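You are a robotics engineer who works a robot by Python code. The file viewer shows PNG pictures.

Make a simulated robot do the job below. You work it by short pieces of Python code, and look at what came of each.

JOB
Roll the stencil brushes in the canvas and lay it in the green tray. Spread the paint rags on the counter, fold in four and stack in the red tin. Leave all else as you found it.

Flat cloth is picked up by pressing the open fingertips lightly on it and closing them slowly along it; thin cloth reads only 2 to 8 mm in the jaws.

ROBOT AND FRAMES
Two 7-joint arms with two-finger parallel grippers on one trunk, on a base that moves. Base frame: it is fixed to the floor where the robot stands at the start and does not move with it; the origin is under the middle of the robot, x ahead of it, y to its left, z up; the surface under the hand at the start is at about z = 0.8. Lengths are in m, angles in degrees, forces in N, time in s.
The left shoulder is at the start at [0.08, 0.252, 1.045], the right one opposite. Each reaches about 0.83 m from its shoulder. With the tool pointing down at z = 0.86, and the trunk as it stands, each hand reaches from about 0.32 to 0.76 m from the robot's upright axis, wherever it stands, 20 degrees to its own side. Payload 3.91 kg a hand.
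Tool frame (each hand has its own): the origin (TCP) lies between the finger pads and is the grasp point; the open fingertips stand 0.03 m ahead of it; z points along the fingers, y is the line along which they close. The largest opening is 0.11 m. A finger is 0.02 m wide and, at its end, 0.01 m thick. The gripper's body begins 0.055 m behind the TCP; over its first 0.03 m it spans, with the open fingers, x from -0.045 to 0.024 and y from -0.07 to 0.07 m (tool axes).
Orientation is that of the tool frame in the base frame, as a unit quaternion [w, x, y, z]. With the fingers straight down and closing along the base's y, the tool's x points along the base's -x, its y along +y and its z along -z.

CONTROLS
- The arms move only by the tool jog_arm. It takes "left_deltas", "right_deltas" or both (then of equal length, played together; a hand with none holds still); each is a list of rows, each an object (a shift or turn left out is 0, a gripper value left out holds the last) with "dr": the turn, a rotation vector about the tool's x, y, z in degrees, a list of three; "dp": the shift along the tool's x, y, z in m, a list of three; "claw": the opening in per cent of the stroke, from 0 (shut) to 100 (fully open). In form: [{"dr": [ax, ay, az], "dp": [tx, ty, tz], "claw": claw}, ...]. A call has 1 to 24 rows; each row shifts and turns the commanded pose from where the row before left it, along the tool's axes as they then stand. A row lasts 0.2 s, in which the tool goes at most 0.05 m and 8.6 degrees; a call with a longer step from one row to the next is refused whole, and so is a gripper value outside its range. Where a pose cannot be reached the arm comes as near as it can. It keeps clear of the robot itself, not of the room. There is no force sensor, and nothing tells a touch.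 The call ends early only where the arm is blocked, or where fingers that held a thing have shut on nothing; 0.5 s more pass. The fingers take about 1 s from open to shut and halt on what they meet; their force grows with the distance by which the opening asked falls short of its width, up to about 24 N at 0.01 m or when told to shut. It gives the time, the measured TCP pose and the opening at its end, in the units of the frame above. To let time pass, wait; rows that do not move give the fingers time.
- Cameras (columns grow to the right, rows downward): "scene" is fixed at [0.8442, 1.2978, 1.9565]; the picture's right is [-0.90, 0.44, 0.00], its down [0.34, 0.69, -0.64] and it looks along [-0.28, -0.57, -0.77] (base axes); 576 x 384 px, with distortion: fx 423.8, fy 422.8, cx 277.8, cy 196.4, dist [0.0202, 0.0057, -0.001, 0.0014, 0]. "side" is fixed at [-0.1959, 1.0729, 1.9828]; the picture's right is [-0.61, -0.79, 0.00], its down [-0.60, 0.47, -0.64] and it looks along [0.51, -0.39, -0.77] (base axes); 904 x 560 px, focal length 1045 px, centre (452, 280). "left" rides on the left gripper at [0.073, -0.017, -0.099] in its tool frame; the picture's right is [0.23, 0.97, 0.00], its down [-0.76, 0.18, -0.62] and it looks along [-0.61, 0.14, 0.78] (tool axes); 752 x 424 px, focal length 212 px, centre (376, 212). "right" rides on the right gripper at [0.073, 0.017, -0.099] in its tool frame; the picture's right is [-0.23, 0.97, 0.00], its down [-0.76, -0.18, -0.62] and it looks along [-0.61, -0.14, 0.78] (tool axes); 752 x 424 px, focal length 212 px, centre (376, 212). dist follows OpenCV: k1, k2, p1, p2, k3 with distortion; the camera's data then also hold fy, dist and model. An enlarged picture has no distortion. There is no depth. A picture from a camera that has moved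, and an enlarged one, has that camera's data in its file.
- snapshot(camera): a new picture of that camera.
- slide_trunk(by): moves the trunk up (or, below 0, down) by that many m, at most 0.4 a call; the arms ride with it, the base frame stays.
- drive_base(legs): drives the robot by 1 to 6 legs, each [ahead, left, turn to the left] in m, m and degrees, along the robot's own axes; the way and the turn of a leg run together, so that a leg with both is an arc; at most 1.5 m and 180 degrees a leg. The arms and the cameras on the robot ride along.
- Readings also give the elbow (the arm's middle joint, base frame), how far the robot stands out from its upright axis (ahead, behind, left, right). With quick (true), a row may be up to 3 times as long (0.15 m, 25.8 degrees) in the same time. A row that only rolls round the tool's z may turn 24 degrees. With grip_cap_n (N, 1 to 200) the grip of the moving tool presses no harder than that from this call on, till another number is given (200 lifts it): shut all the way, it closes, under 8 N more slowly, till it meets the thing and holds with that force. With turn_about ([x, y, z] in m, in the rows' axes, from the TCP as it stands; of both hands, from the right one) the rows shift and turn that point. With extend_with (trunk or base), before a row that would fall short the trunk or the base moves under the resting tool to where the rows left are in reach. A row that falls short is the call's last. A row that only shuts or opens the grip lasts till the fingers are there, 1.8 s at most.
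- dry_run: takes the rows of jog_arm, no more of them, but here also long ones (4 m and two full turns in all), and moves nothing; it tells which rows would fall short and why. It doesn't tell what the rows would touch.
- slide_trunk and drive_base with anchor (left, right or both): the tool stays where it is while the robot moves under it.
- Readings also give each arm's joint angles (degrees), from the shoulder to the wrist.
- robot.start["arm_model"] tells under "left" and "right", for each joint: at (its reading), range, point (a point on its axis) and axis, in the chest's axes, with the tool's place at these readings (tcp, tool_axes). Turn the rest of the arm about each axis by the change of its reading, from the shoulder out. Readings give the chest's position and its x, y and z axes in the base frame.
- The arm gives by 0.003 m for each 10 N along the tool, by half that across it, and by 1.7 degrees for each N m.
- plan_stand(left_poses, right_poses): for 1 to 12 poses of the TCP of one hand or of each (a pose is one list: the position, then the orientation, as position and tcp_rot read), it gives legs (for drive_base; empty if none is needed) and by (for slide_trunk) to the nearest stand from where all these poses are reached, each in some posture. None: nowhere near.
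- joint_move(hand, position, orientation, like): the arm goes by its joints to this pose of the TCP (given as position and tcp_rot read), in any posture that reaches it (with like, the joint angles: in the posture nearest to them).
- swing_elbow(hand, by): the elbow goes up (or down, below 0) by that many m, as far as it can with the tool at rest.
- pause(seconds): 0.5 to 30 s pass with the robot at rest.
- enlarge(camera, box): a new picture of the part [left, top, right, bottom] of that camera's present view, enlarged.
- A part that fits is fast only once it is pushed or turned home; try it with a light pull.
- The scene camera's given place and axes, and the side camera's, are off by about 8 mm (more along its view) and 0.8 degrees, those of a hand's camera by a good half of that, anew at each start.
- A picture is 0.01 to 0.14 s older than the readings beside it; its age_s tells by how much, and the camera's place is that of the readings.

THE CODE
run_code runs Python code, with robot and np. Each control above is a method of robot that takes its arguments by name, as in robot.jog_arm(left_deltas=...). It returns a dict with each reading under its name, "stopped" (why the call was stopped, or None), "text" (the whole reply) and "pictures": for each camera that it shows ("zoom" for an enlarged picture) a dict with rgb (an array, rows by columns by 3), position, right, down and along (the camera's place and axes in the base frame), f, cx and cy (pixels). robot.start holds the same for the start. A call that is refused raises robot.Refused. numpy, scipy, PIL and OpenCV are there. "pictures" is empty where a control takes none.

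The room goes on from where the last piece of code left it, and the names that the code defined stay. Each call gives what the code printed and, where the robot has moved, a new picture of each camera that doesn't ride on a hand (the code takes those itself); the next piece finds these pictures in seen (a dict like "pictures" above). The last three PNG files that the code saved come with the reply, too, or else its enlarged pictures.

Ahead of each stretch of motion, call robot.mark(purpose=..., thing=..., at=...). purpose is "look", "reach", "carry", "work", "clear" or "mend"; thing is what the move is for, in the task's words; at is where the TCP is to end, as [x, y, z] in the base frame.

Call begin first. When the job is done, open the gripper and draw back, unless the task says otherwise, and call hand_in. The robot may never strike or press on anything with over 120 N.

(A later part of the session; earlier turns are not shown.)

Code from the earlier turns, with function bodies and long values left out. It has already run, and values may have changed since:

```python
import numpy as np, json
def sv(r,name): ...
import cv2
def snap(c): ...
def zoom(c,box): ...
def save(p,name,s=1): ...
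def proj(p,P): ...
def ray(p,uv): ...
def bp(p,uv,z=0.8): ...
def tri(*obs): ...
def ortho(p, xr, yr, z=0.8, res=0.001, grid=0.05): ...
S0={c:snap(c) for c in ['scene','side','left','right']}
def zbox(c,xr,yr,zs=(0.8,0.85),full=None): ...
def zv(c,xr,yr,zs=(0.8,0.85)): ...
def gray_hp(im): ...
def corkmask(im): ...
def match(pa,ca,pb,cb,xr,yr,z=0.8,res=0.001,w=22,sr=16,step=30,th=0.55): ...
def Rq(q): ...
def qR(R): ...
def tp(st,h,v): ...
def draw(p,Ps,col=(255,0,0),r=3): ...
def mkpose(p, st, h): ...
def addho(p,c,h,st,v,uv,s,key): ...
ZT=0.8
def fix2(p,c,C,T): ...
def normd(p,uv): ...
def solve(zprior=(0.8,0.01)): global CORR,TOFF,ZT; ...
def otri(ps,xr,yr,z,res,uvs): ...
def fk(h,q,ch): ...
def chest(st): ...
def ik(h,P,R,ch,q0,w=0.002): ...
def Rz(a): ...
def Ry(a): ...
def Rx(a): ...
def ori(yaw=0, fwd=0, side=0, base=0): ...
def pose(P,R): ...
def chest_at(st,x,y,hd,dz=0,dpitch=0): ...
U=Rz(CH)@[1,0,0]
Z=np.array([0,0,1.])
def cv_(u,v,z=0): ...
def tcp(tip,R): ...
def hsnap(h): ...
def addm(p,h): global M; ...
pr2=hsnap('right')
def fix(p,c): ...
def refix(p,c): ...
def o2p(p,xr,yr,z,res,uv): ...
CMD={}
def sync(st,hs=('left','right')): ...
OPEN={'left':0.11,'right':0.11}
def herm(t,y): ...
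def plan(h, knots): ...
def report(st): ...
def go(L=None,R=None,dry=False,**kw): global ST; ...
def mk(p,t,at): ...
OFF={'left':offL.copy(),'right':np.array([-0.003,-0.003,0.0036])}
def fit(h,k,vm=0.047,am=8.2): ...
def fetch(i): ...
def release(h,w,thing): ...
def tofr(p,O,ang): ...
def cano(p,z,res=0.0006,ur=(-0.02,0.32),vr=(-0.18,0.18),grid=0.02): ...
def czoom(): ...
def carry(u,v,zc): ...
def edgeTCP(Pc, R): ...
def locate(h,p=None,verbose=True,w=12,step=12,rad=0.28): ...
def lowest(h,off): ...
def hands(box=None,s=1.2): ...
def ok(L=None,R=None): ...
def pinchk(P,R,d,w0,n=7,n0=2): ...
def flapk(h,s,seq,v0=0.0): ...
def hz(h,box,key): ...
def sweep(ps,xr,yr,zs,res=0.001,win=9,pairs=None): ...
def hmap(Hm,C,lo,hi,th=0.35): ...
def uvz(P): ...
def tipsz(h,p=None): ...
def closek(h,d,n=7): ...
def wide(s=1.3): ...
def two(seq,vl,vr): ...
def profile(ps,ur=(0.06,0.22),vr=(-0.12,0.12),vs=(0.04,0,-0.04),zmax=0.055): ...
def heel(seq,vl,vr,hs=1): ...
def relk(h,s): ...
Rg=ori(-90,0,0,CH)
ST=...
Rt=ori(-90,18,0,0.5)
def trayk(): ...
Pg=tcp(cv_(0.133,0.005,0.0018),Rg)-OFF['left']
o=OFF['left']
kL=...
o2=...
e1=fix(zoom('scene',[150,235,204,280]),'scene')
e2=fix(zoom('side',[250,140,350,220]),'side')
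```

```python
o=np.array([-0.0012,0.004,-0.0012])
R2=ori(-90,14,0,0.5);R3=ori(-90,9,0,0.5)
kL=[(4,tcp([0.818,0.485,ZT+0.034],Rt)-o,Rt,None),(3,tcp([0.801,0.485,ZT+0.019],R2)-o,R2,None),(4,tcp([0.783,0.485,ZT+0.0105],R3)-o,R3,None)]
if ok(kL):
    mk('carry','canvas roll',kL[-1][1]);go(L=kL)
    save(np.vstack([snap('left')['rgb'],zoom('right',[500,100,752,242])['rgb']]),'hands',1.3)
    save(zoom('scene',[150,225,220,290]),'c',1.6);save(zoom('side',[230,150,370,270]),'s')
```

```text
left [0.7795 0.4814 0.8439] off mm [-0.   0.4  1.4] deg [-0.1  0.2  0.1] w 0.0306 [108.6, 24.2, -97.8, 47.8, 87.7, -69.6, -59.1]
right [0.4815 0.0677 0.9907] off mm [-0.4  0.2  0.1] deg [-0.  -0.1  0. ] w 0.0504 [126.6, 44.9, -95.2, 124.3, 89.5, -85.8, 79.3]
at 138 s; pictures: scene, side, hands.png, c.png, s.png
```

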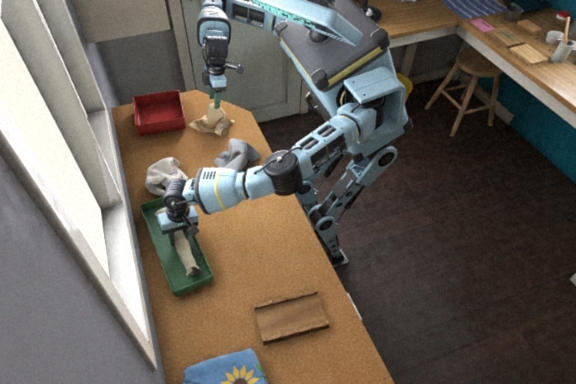

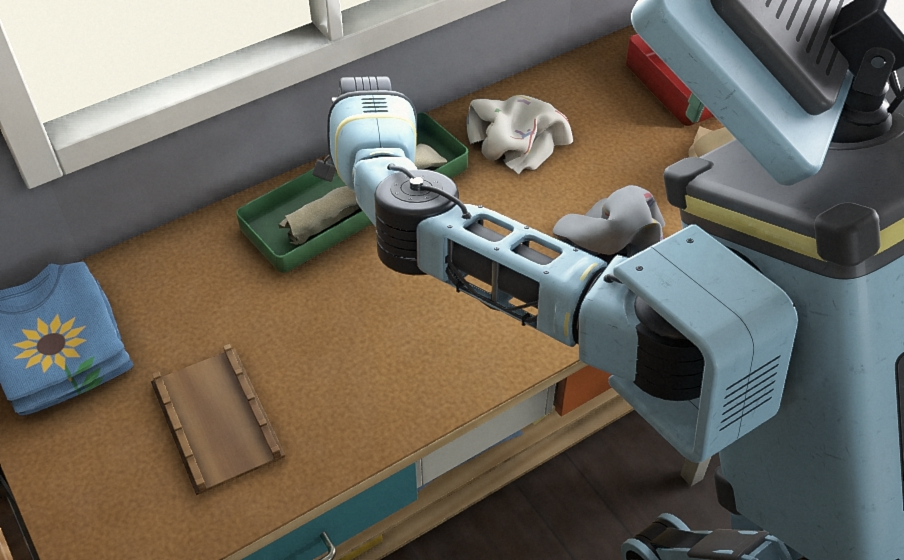

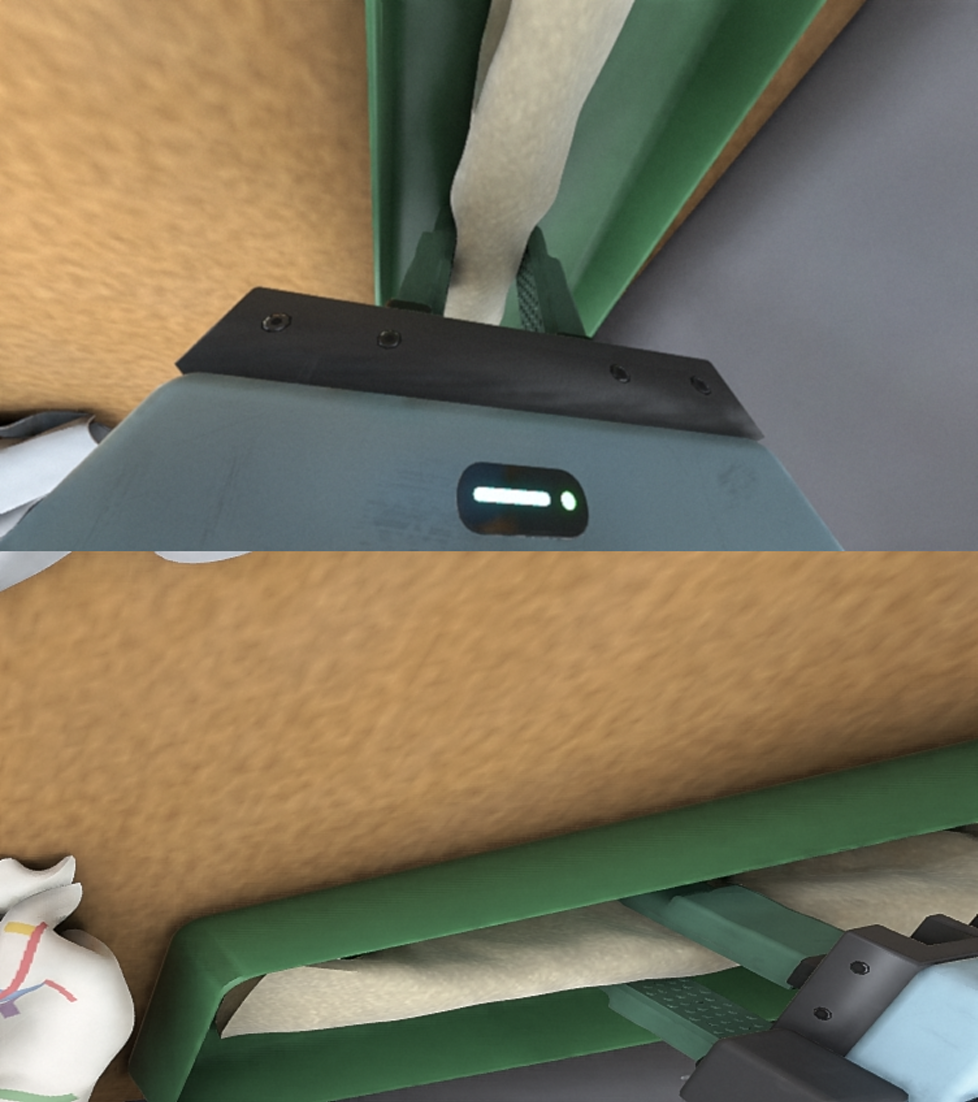

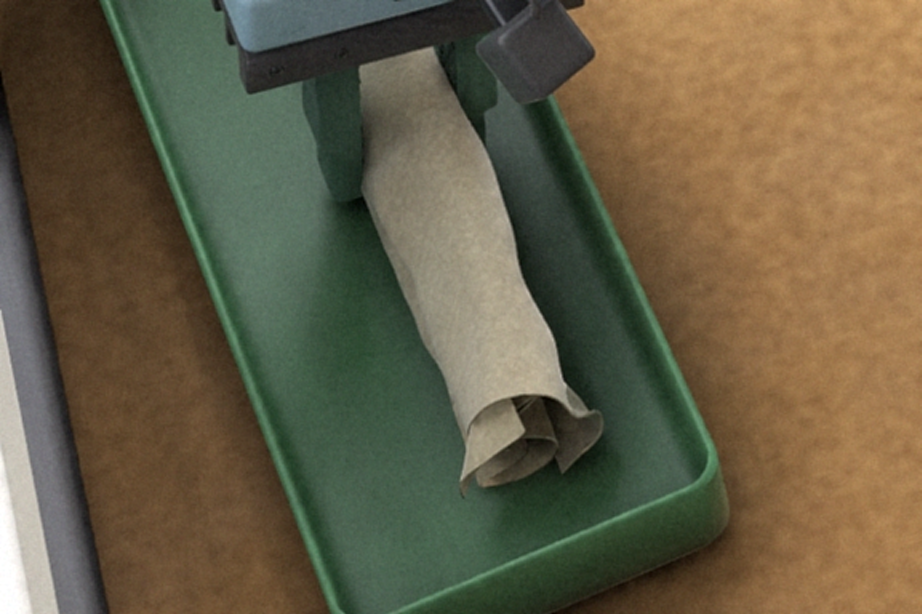

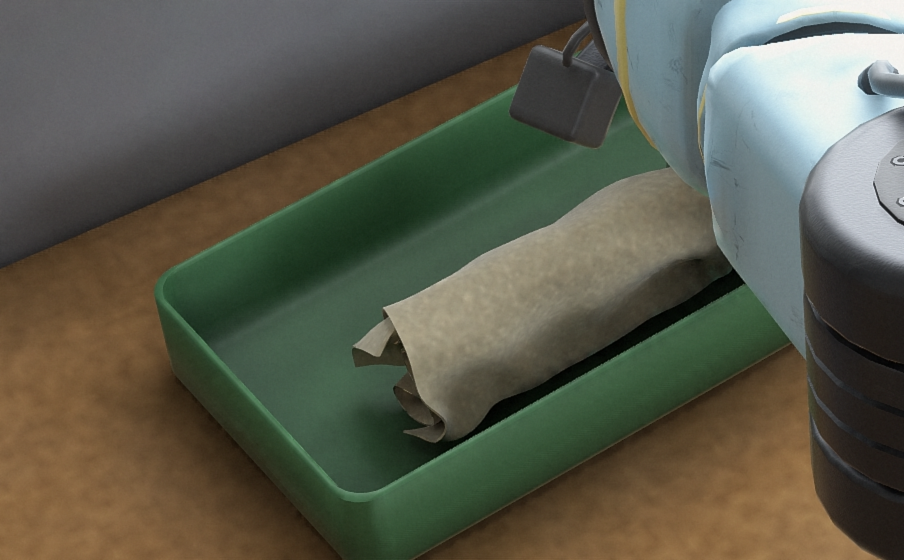

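```python
P,R=CMD['left'];OPEN['left']=0.031
mk('clear','canvas roll',P+0.08*Z)
R4=ori(-90,6,0,0.5)
go(L=[(6,P+[0.004,0,-0.001],R4,0.05),(3,P+[0.006,0,0.002],R4,0.062),(4,P+[0.002,0,0.05],R4,None),(4,P+[-0.06,-0.02,0.10],ori(-75,6,0,0),None)],grip_cap_n=200)
save(zoom('left',[176,0,576,225]),'l',1.3)
save(zv('scene',(0.7,0.88),(0.29,0.68),(0.8,0.86)),'c',1.6);save(zoom('side',[230,100,480,280]),'s')
```

```text
left [0.7189 0.462  0.9435] off mm [-0.6  1.   1. ] deg [ 0.1 -0.1  0.1] w 0.0623 [120.2, 33.8, -99.0, 73.4, 90.7, -80.2, -30.0]
right [0.4815 0.0677 0.9907] off mm [-0.4  0.2  0.1] deg [0. 0. 0.] w 0.0504 [126.6, 44.9, -95.2, 124.3, 89.5, -85.9, 79.3]
at 142 s; pictures: scene, side, l.png, c.png, s.png
```

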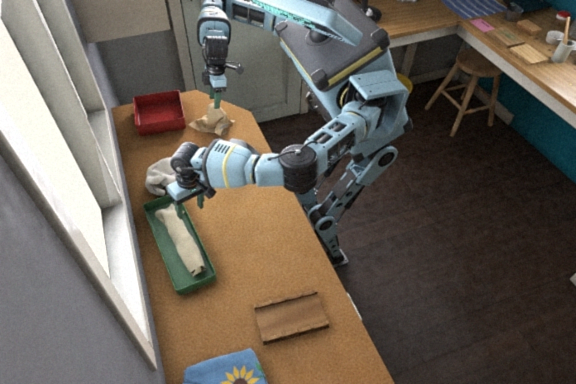

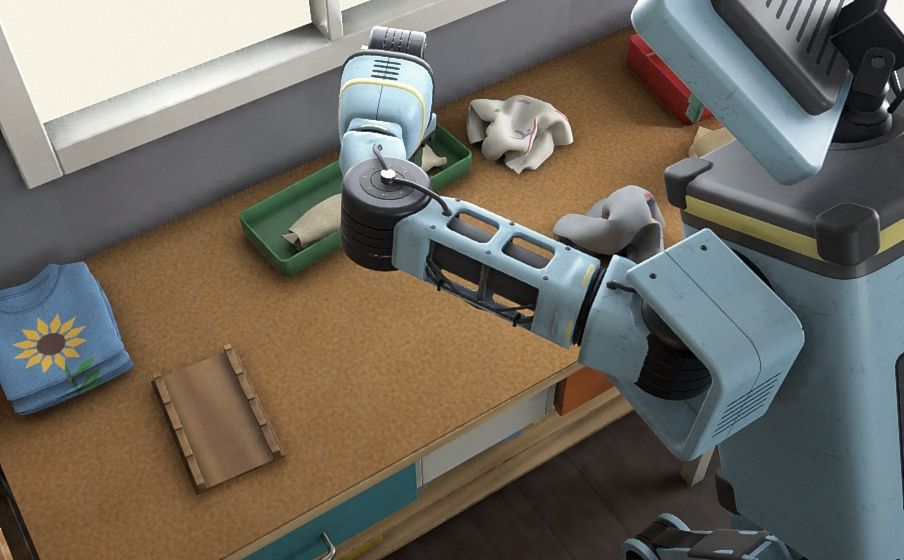

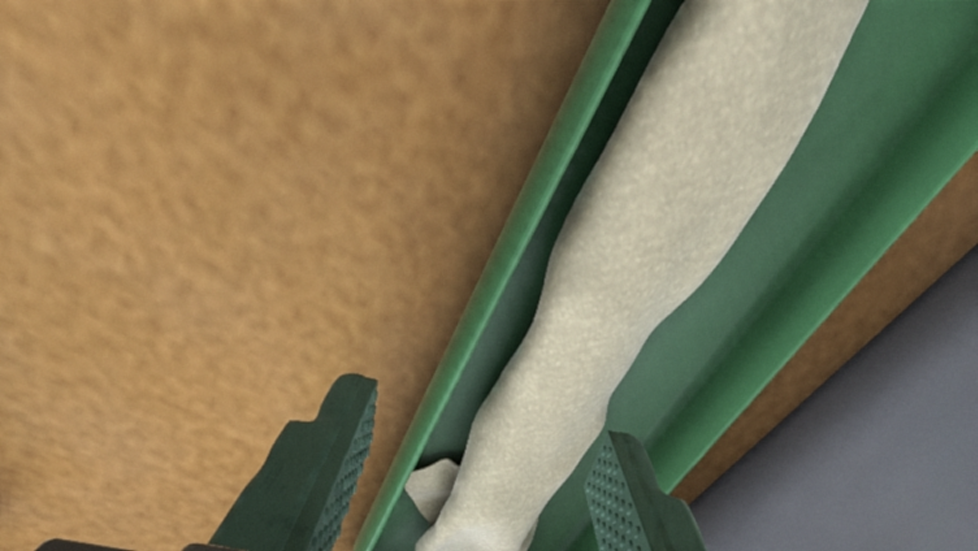

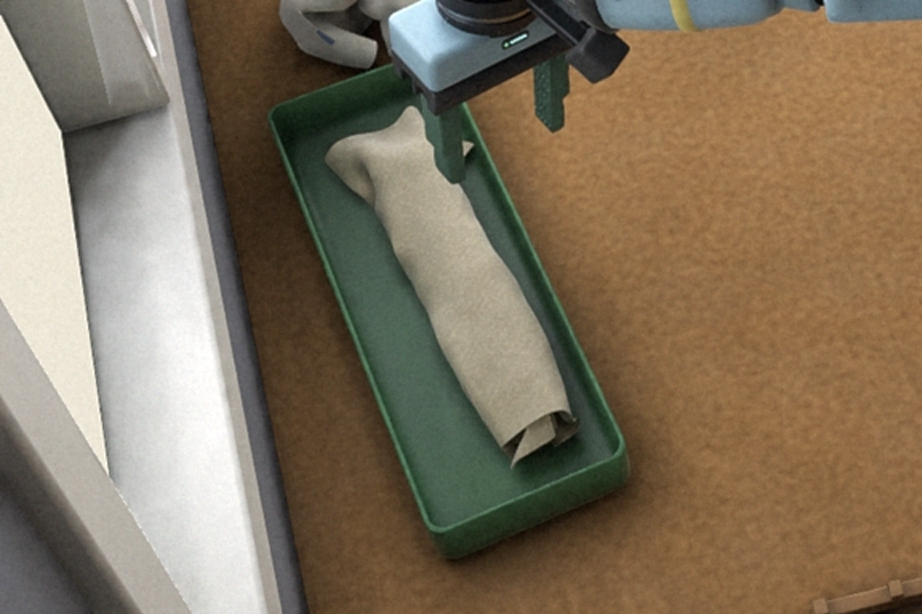

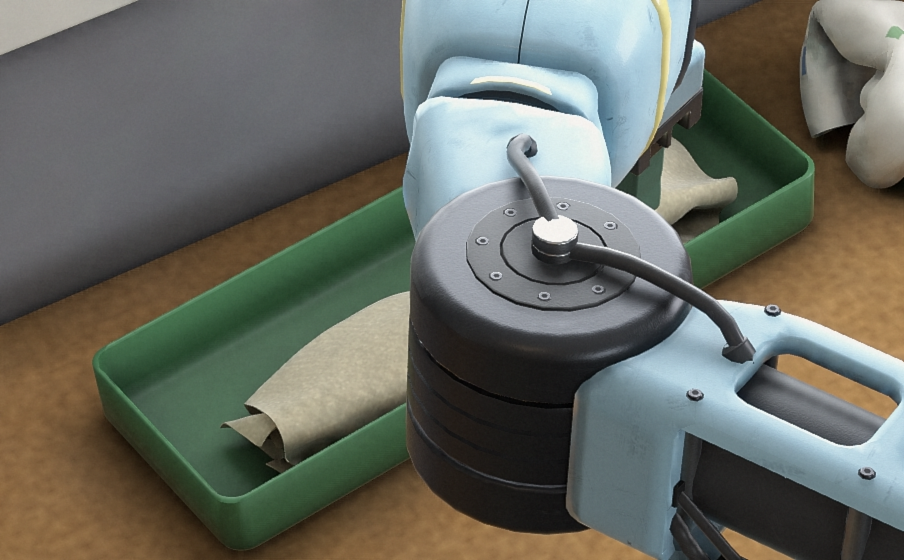

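```python
gs=zv('scene',(0.38,0.58),(0.12,0.32),(0.8,0.88));gd=zv('side',(0.38,0.58),(0.12,0.32),(0.8,0.88))
save(gs,'gs',1.8);save(gd,'gd',1.1)
def crop(p,P,half,s):
    u=proj(p,P).astype(int);H,W=p['rgb'].shape[:2]
    im=np.zeros((2*half,2*half,3),np.uint8);l,t=u[0]-half,u[1]-half
    a=p['rgb'][max(t,0):t+2*half,max(l,0):l+2*half];im[max(-t,0):max(-t,0)+a.shape[0],max(-l,0):max(-l,0)+a.shape[1]]=a
    return cv2.resize(im,None,fx=s,fy=s,interpolation=cv2.INTER_CUBIC)
P=np.array([0.48,0.215,0.83])
save(np.hstack([crop(fix(S0['right'],'right'),P,85,3),crop(fix(S0['left'],'left'),P,85,3),crop(fix(pr2,'right'),P,85,3)]),'gh')
```

```text
at 142 s; pictures: gs.png, gd.png, gh.png
```

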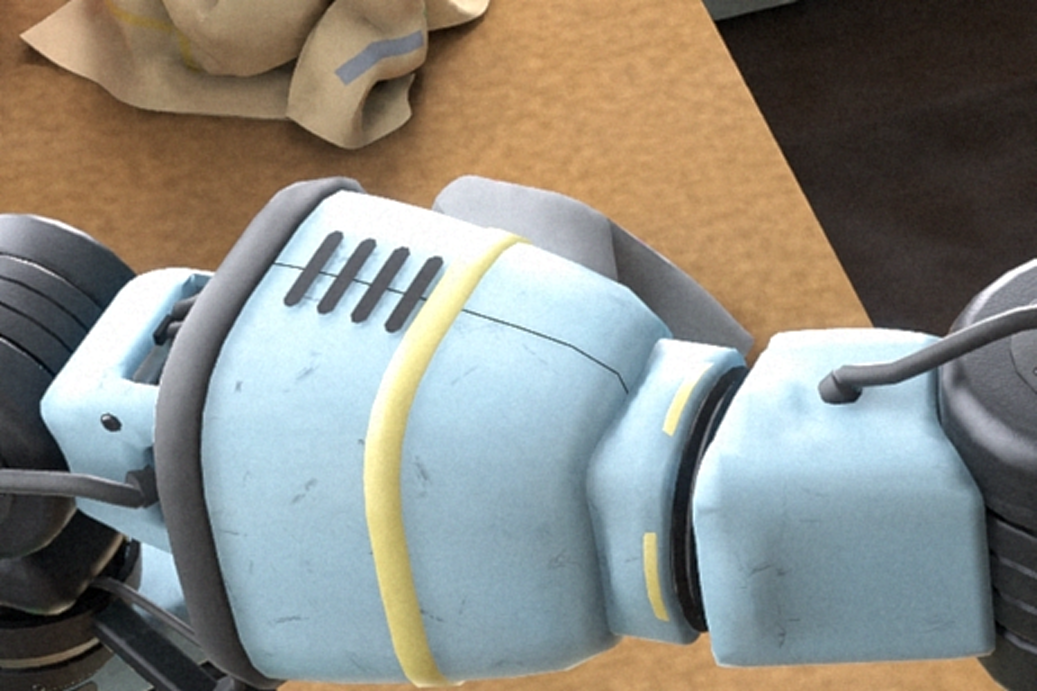

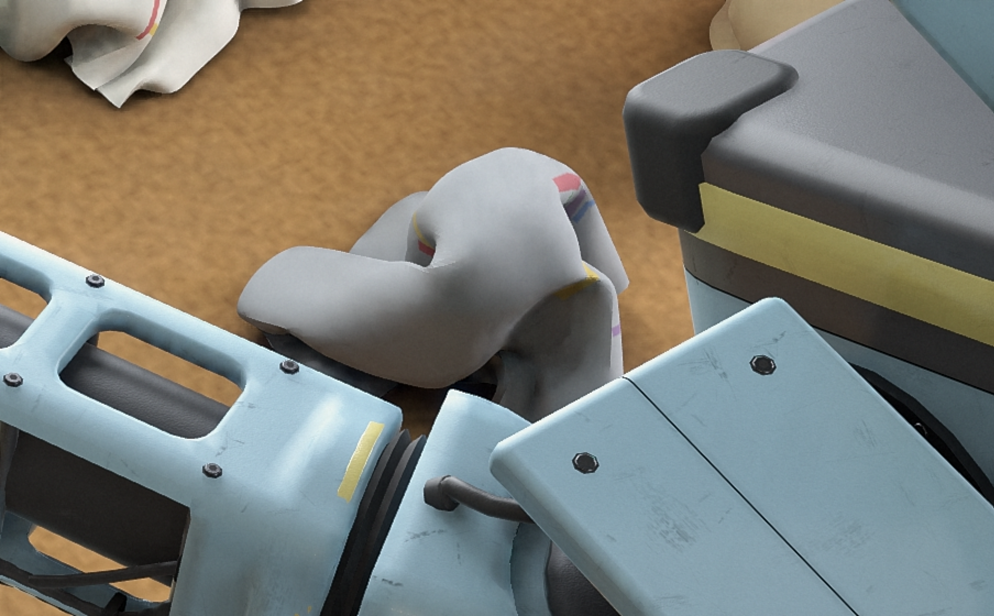

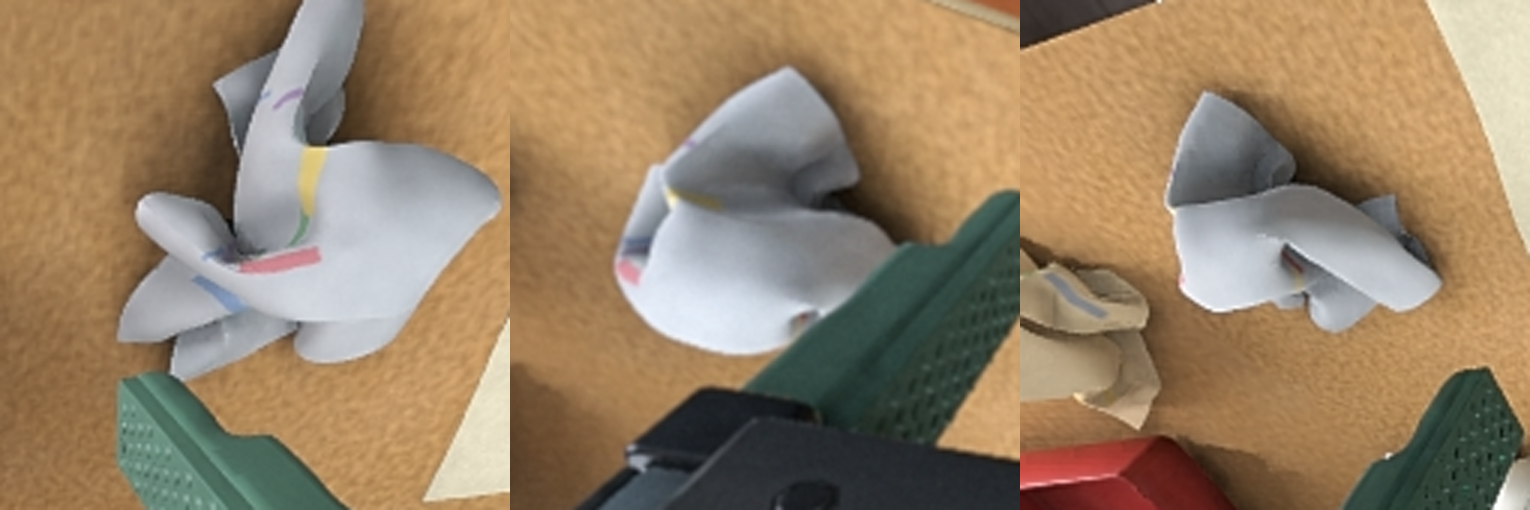

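```python
HD=-5
RL=ori(0,0,0,HD);RR=ori(0,5,0,HD)
PL=tcp([0.50,0.345,ZT+0.10],RL);PR=tcp([0.43,0.11,ZT+0.115],RR)
kL=fit('left',[(10,PL,RL,0.04)]);kR=fit('right',[(8,PR,RR,0.04)])
if ok(kL,kR):
    mk('reach','grey paint rag',PL);go(L=kL,R=kR)
    pl,OFF['left']=locate('left');pr,OFF['right']=locate('right')
    def hzP(h,p,P,half):
        u=proj(p,P);l=int(np.clip(u[0]-half,0,752-2*half));hh=int(half*424/752*1.0+0.5);t=int(np.clip(u[1]-hh,0,424-2*hh))
        return hz(h,[l,t,l+2*half,t+2*hh],p['key'])
    zl=hzP('left',pl,[0.48,0.23,0.82],180);zr=hzP('right',pr,[0.47,0.21,0.82],180)
    save(zl,'l',1.5);save(zr,'r',1.5)
    gs=zv('scene',(0.38,0.58),(0.12,0.32),(0.8,0.88));gd=zv('side',(0.38,0.58),(0.12,0.32),(0.8,0.88))
    save(np.hstack([cv2.resize(gs['rgb'],(840,560)),gd['rgb']]),'g')
```

```text
left [0.4996 0.3452 0.9323] off mm [-0.4  0.2  1.1] deg [-0.  -0.1 -0.2] w 0.0394 [119.8, 32.9, -98.5, 116.3, 90.0, -82.8, 83.1]
right [0.4269 0.1104 0.9459] off mm [-0.5  0.2 -0.2] deg [-0.  -0.  -0.2] w 0.0394 [121.3, 38.9, -97.7, 131.7, 85.2, -84.3, 93.0]
left n 344 tip offset mm [-1.3  0.2 -2.8] rot [-0.71  0.33 -0.27] sd [0.2 0.1 0.1] rms 0.17
right n 587 tip offset mm [-0.3  0.8  4.8] rot [-0.14 -0.07 -0.05] sd [0.1 0.1 0.1] rms 0.15
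at 145 s; pictures: scene, side, l.png, r.png, g.png
```

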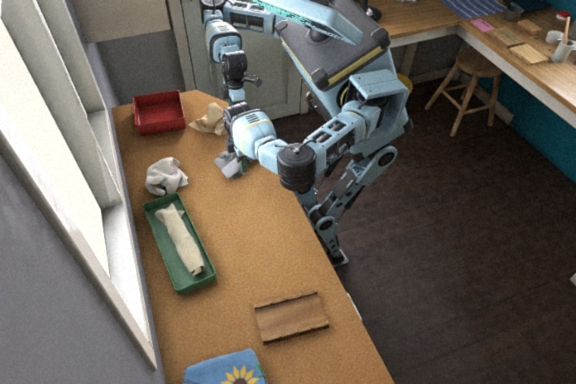

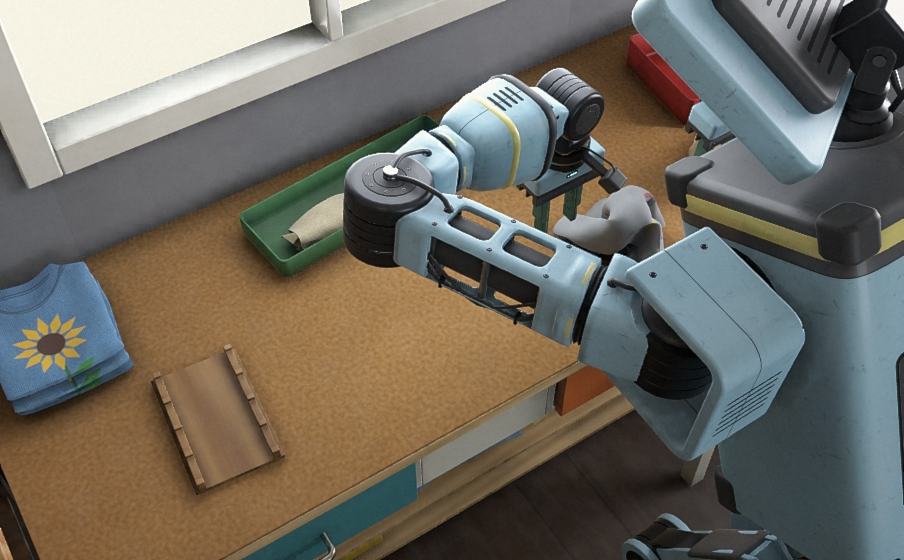

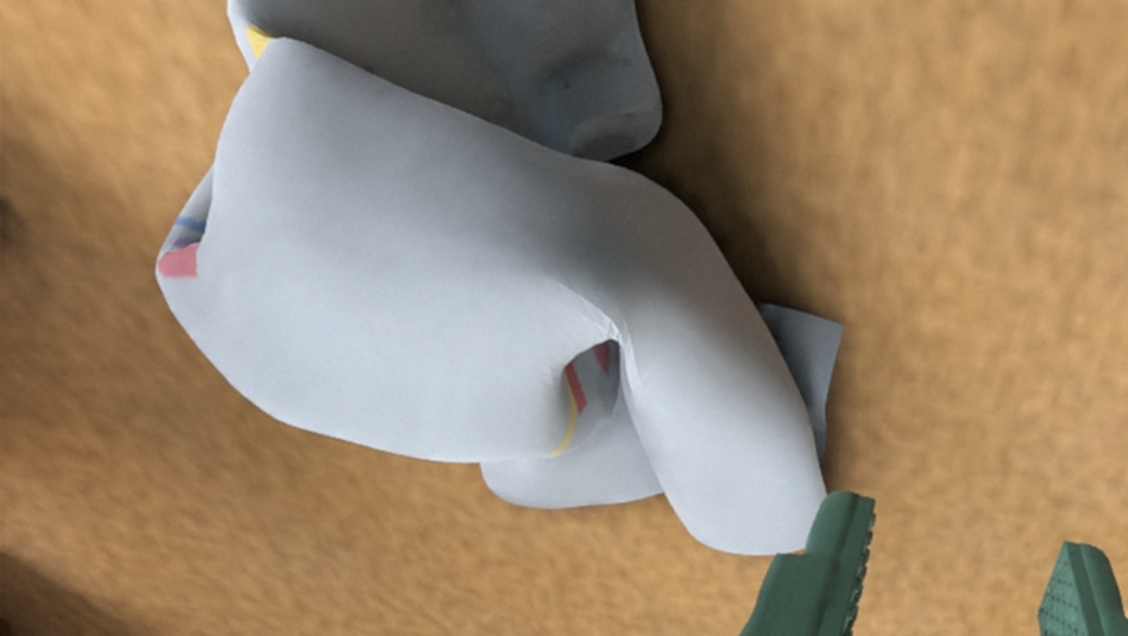

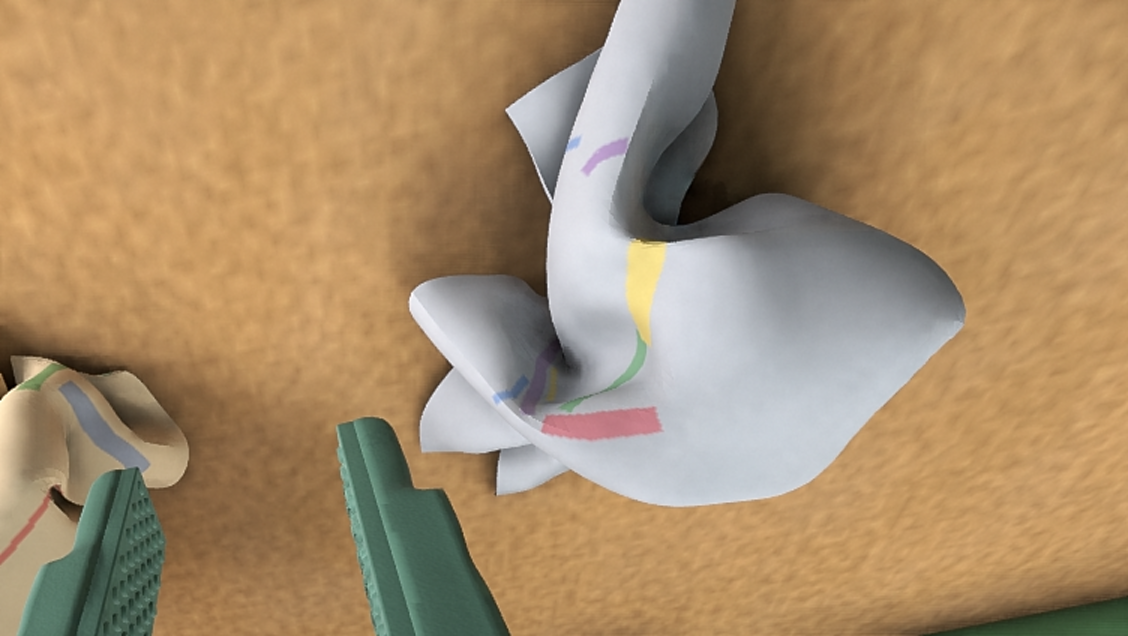

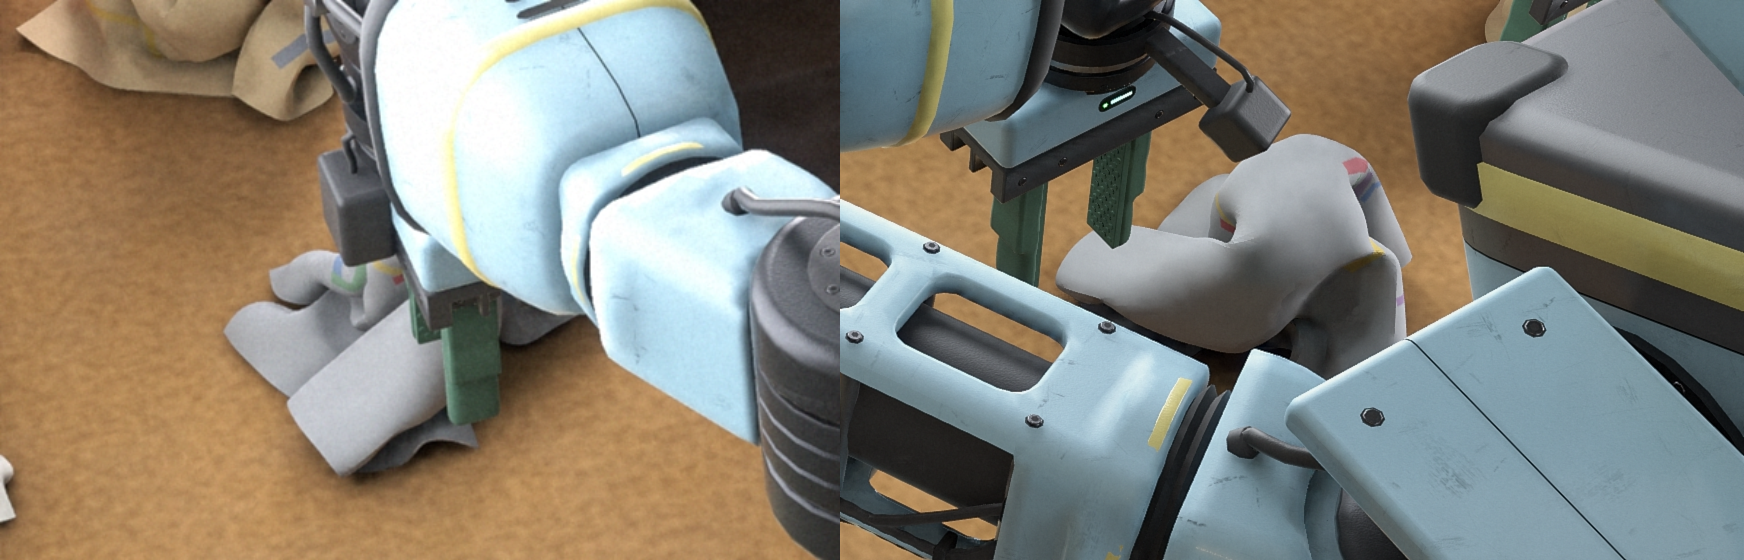

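```python
print('L',tri((zl,(843/1.5,325/1.5)),(gs,(480*576/840,448*384/560))))
p0=fix(S0['right'],'right');u=proj(p0,[0.48,0.215,0.83]).astype(int)
print('R',tri((zr,(506/1.5,109/1.5)),(p0,(u[0]-85+214/3,u[1]-85+81/3))))
xr,yr=(0.36,0.58),(0.12,0.36)
save(np.hstack([ortho(zl,xr,yr,ZT+0.003,0.0004,0.02),ortho(pr,xr,yr,ZT+0.003,0.0004,0.02)]),'o')
zl2=hzP('left',pl,[0.48,0.29,0.81],65);zr2=hzP('right',pr,[0.42,0.2,0.81],65)
save(np.vstack([zl2['rgb'],zr2['rgb']]),'hands',1.2)
```

```text
L (array([0.47657235, 0.30483026, 0.80172947]), [0.0004, 0.0004])
R (array([0.40756627, 0.19790373, 0.80619322]), [0.0003, 0.0003])
at 145 s; pictures: o.png, hands.png
```

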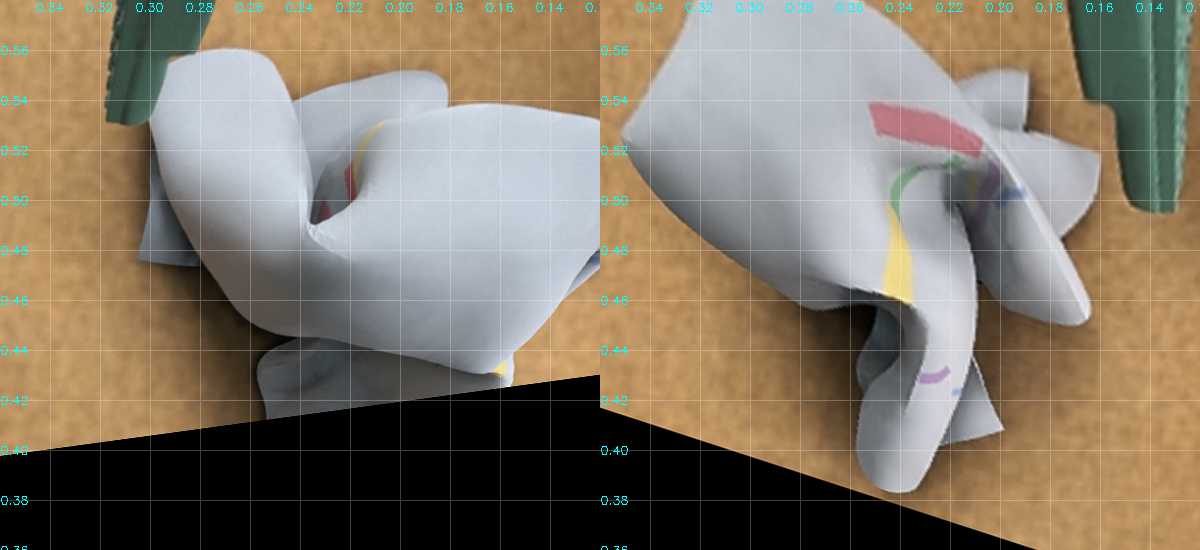

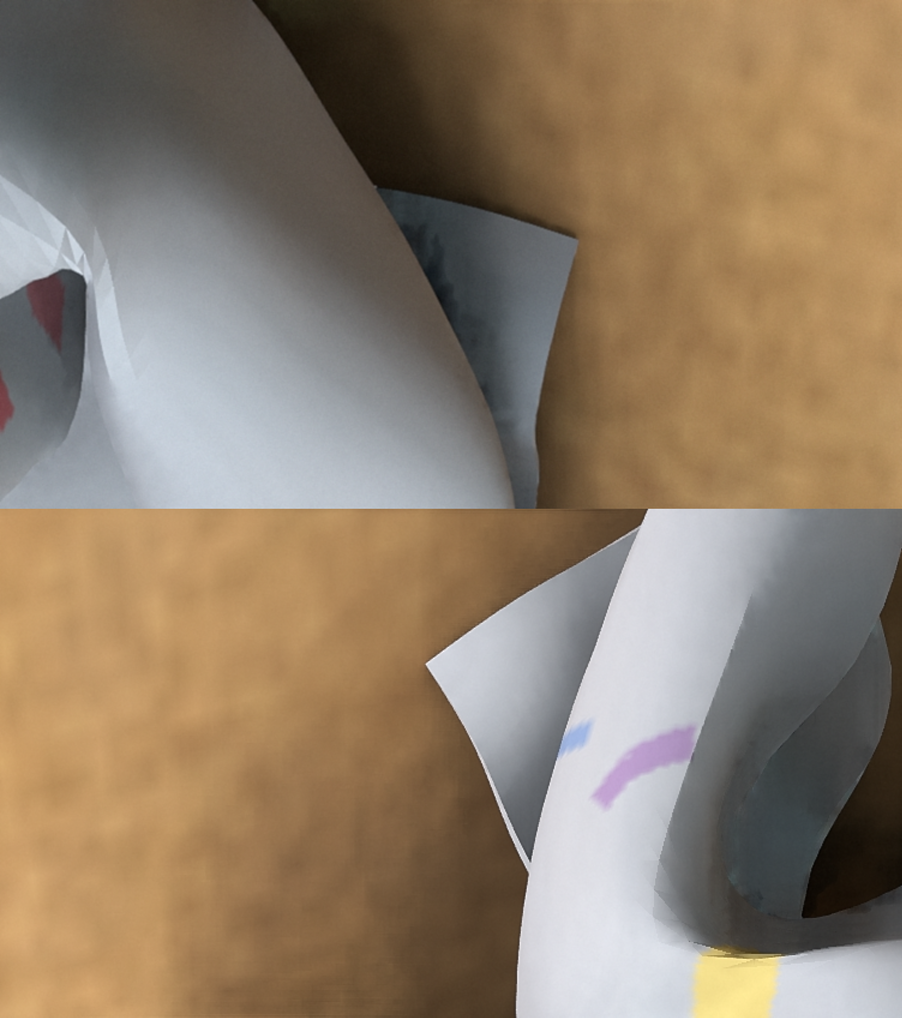

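```python
def dirv(a): return np.array([np.cos(np.radians(a)),np.sin(np.radians(a)),0])
def cornerpose(h,C,az,d,z,tilt):
    R=ori(0,tilt,0,az);P=np.array([C[0],C[1],ZT+z])+d*dirv(az)
    return edgeTCP(P,R)-OFF[h],R
CL=np.array([0.4766,0.3048]);CR=np.array([0.4076,0.198])
def appk(h,C,az,tilt=42,n0=7):
    return [(n0,)+cornerpose(h,C,az,-0.035,0.035,tilt-6)+(0.022,),(3,)+cornerpose(h,C,az,-0.018,0.008,tilt)+(None,),(3,)+cornerpose(h,C,az,0.0,0.006,tilt)+(None,)]
kL=fit('left',appk('left',CL,-50));kR=fit('right',appk('right',CR,64))
print([a[0] for a in kL],[a[0] for a in kR])
if ok(kL,kR):
    mk('reach','grey paint rag',kL[-1][1]);go(L=kL,R=kR)
    pl,oL=tipsz('left');pr,oR=tipsz('right')
    hands([226,70,526,240])
```

```text
[9, 3, 3] [12, 3, 3]
right hand would fall short: row 8 (row 8: joint 4 at its end (1 is at the shoulder); short by 0.006 m and 4.0 degrees; another posture of the arm reaches the last pose; with extend_with the robot looks for a place from which the rows are in reach)
at 145 s; pictures: scene, side
```

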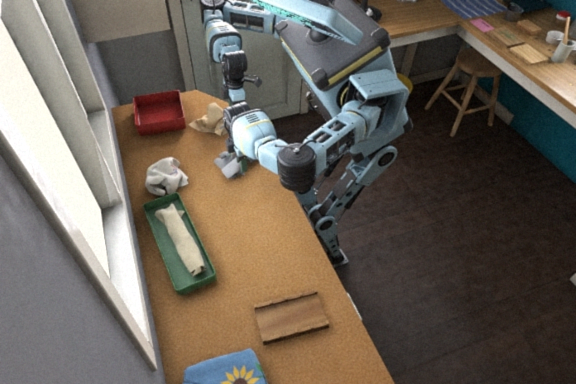

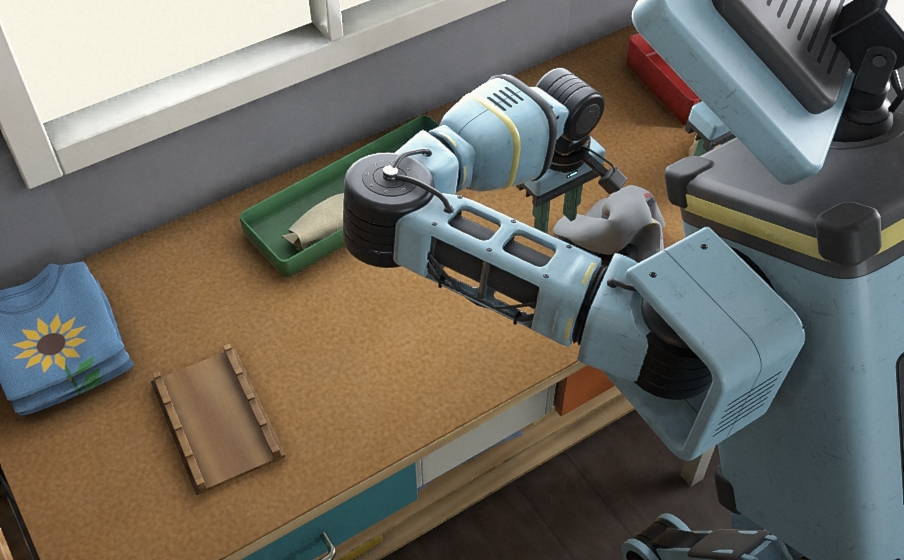

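```python
def appk(h,C,az,tilt=42,n0=7,back=0.03):
    return [(n0,)+cornerpose(h,C,az,-back,0.028,tilt-8)+(0.022,),(3,)+cornerpose(h,C,az,-0.016,0.008,tilt)+(None,),(3,)+cornerpose(h,C,az,0.0,0.006,tilt)+(None,)]
kL=fit('left',appk('left',CL,-50,n0=11));kR=fit('right',appk('right',CR,73,40,back=0.025))
print([a[0] for a in kL],[a[0] for a in kR])
if ok(kL,kR):
    mk('reach','grey paint rag',kL[-1][1]);go(L=kL,R=kR)
    pl,oL=tipsz('left');pr,oR=tipsz('right')
    hands([226,70,526,240])
```

```text
[11, 3, 3] [13, 3, 3]
left [0.4699 0.3141 0.84  ] off mm [ 0.2 -0.2  1. ] deg [ 0.  -0.1 -0.3] w 0.0231 [101.3, 43.7, -110.5, 134.0, 20.4, -54.2, 68.3]
right [0.404  0.1869 0.832 ] off mm [-0.5  0.8  0.2] deg [0.1 0.  0.2] w 0.0233 [101.4, 45.8, -110.4, 132.3, 45.9, -36.8, 22.8]
left n 300 tip offset mm [-6.1  1.3 -1.8] rot [ 0.    0.6  -1.21] sd [0.1 0.1 0.1] rms 0.17
left tip corner heights [[0.0082, 0.0215], [0.008, 0.0213]]
right n 152 tip offset mm [1.7 0.4 5.3] rot [-0.31 -0.08 -0.15] sd [0.2 0.2 0.1] rms 0.13
right tip corner heights [[0.0068, 0.0196], [0.0068, 0.0196]]
at 149 s; pictures: scene, side, hands.png
```

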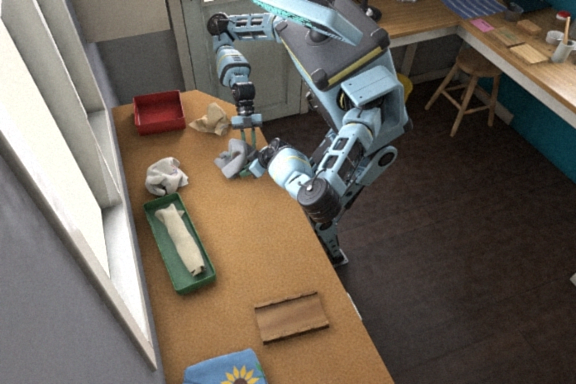

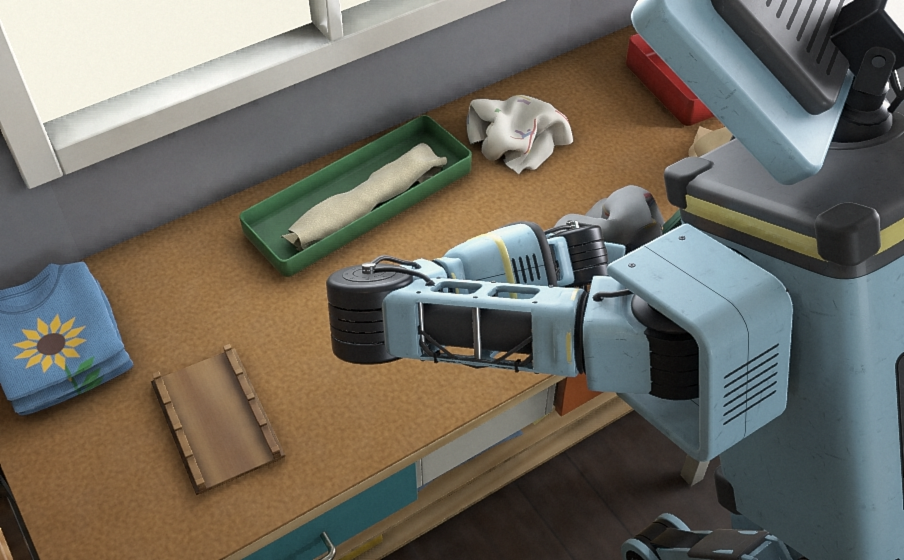

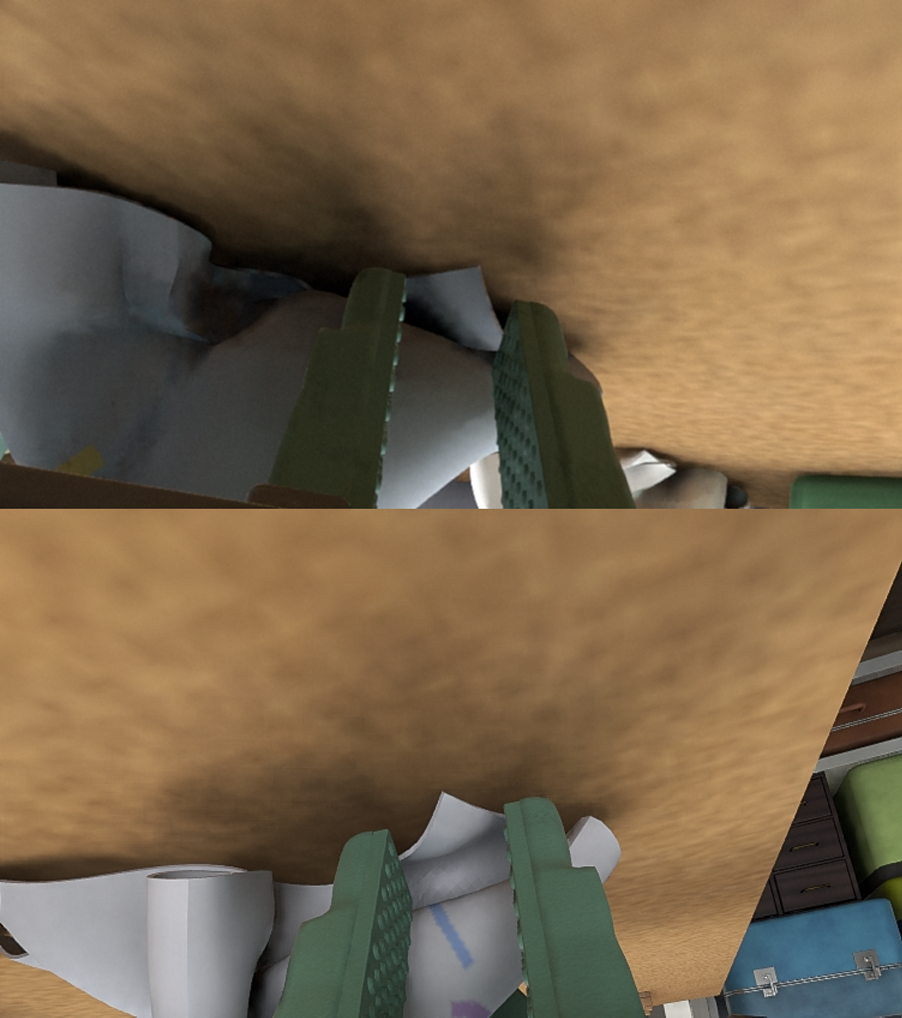

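```python
def rest(h): return np.array(ST[h+'_position'])-CMD[h][0]
OFF['left']=oL+rest('left');OFF['right']=oR+rest('right')
def grabk(h,C,az,tilt,d=0.017,z=-0.0002,w0=None):
    w0=w0 or OPEN[h];n=int(round(w0/0.0055))
    P,R=cornerpose(h,C,az,d,z,tilt)
    return [(2,)+cornerpose(h,C,az,d-0.002,0.004,tilt)+(None,),(2,P,R,None),(1,None,None,None)]+[(1,None,None,w0*(1-(i+1)/n)) for i in range(n)]+[(2,None,None,None)]
kL=grabk('left',CL,-50,42);kR=grabk('right',CR,73,40)
mk('work','grey paint rag',kL[1][1]);go(L=kL,R=kR)
hands([256,90,496,225])
```

```text
left [0.4851 0.3007 0.8329] off mm [-0.2  0.4  2.1] deg [ 0.1 -0.2  0.1] w 0.0011 [101.8, 40.5, -110.6, 129.8, 21.4, -52.9, 68.9]
right [0.4072 0.2021 0.8259] off mm [-0.8  0.1  1. ] deg [0.1 0.1 0.1] w 0.0015 [99.8, 42.8, -109.3, 130.5, 44.5, -37.8, 24.6]
at 153 s; pictures: scene, side, hands.png
```

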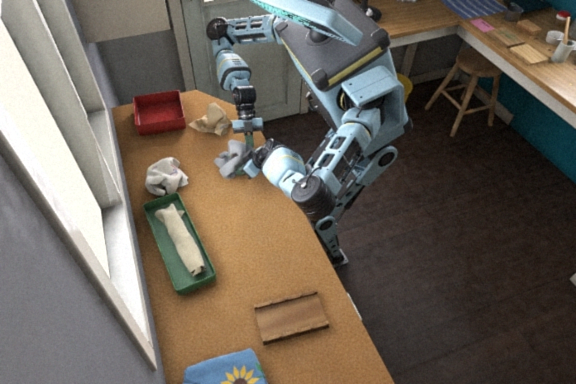

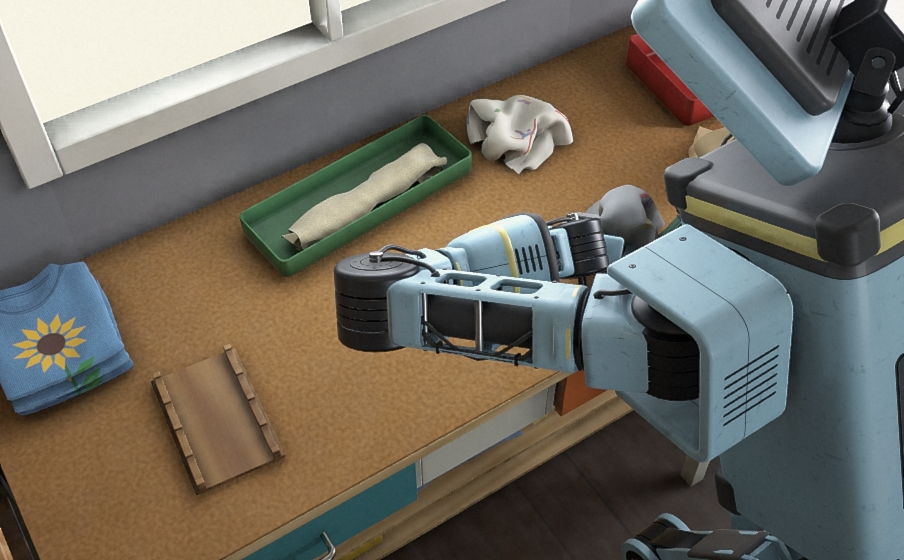

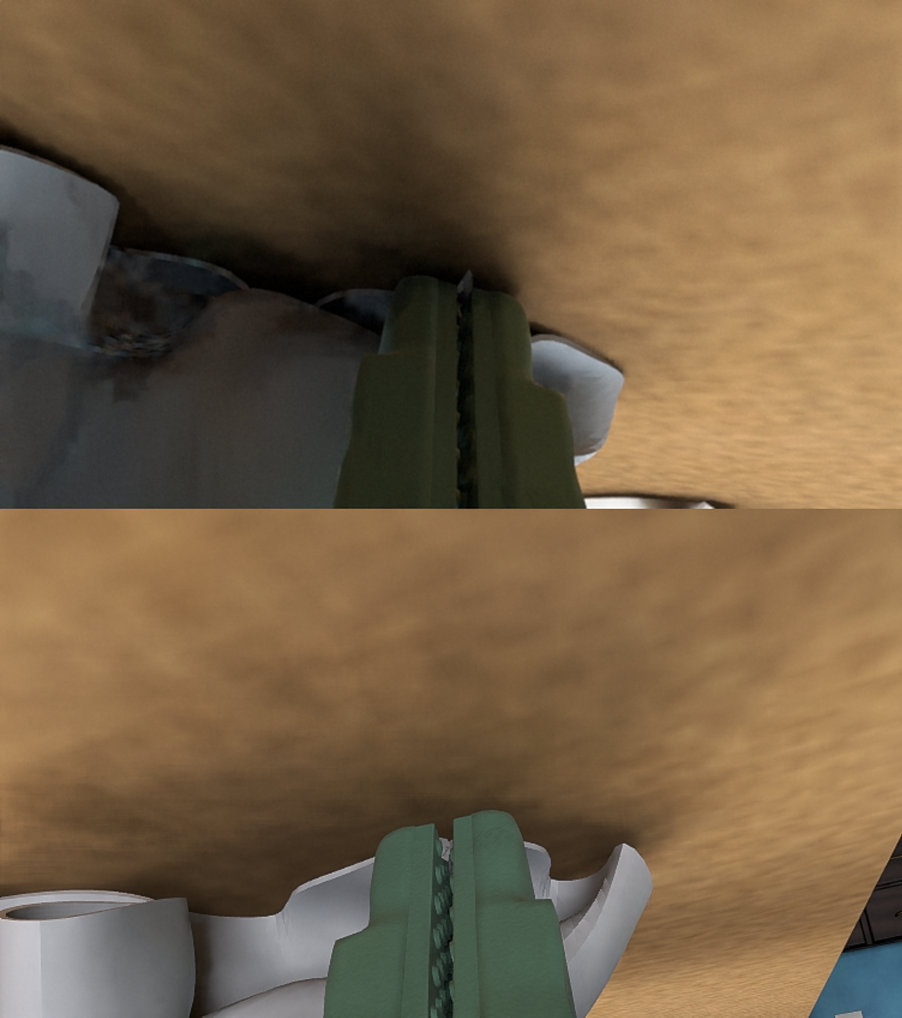

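```python
def tipk(h,n,P,az,tilt,w=None):
    R=ori(0,tilt,0,az);return (n,tcp(np.array([P[0],P[1],ZT+P[2]]),R)-OFF[h],R,w)
kL=fit('left',[tipk('left',3,(0.482,0.312,0.028),-50,38),tipk('left',7,(0.49,0.335,0.16),-42,18)])
kR=fit('right',[tipk('right',3,(0.418,0.195,0.028),68,36),tipk('right',7,(0.47,0.145,0.16),35,18)])
print([a[0] for a in kL],[a[0] for a in kR])
if ok(kL,kR):
    mk('work','grey paint rag',kL[-1][1]);go(L=kL,R=kR)
    hands(s=1.3)
    def views(xr=(0.35,0.7),yr=(0.05,0.45),zs=(0.8,0.95),name='g'):
        global gs,gd
        gs=zv('scene',xr,yr,zs);gd=zv('side',xr,yr,zs)
        save(np.hstack([cv2.resize(gs['rgb'],(840,560),interpolation=cv2.INTER_CUBIC),gd['rgb']]),name)
    views()
```

```text
[3, 7] [3, 7]
left [0.4893 0.3398 0.9917] off mm [ 0.3 -0.2  1.2] deg [-0.  -0.1 -0.1] w 0.0011 [132.4, 39.6, -101.6, 129.9, 83.9, -70.4, 55.1]
right [0.4611 0.1394 0.9849] off mm [-0.1  0.9  0.7] deg [ 0.  -0.1  0.1] w 0.0015 [125.7, 40.3, -95.7, 131.6, 81.3, -74.4, 53.0]
at 155 s; pictures: scene, side, hands.png, g.png
```

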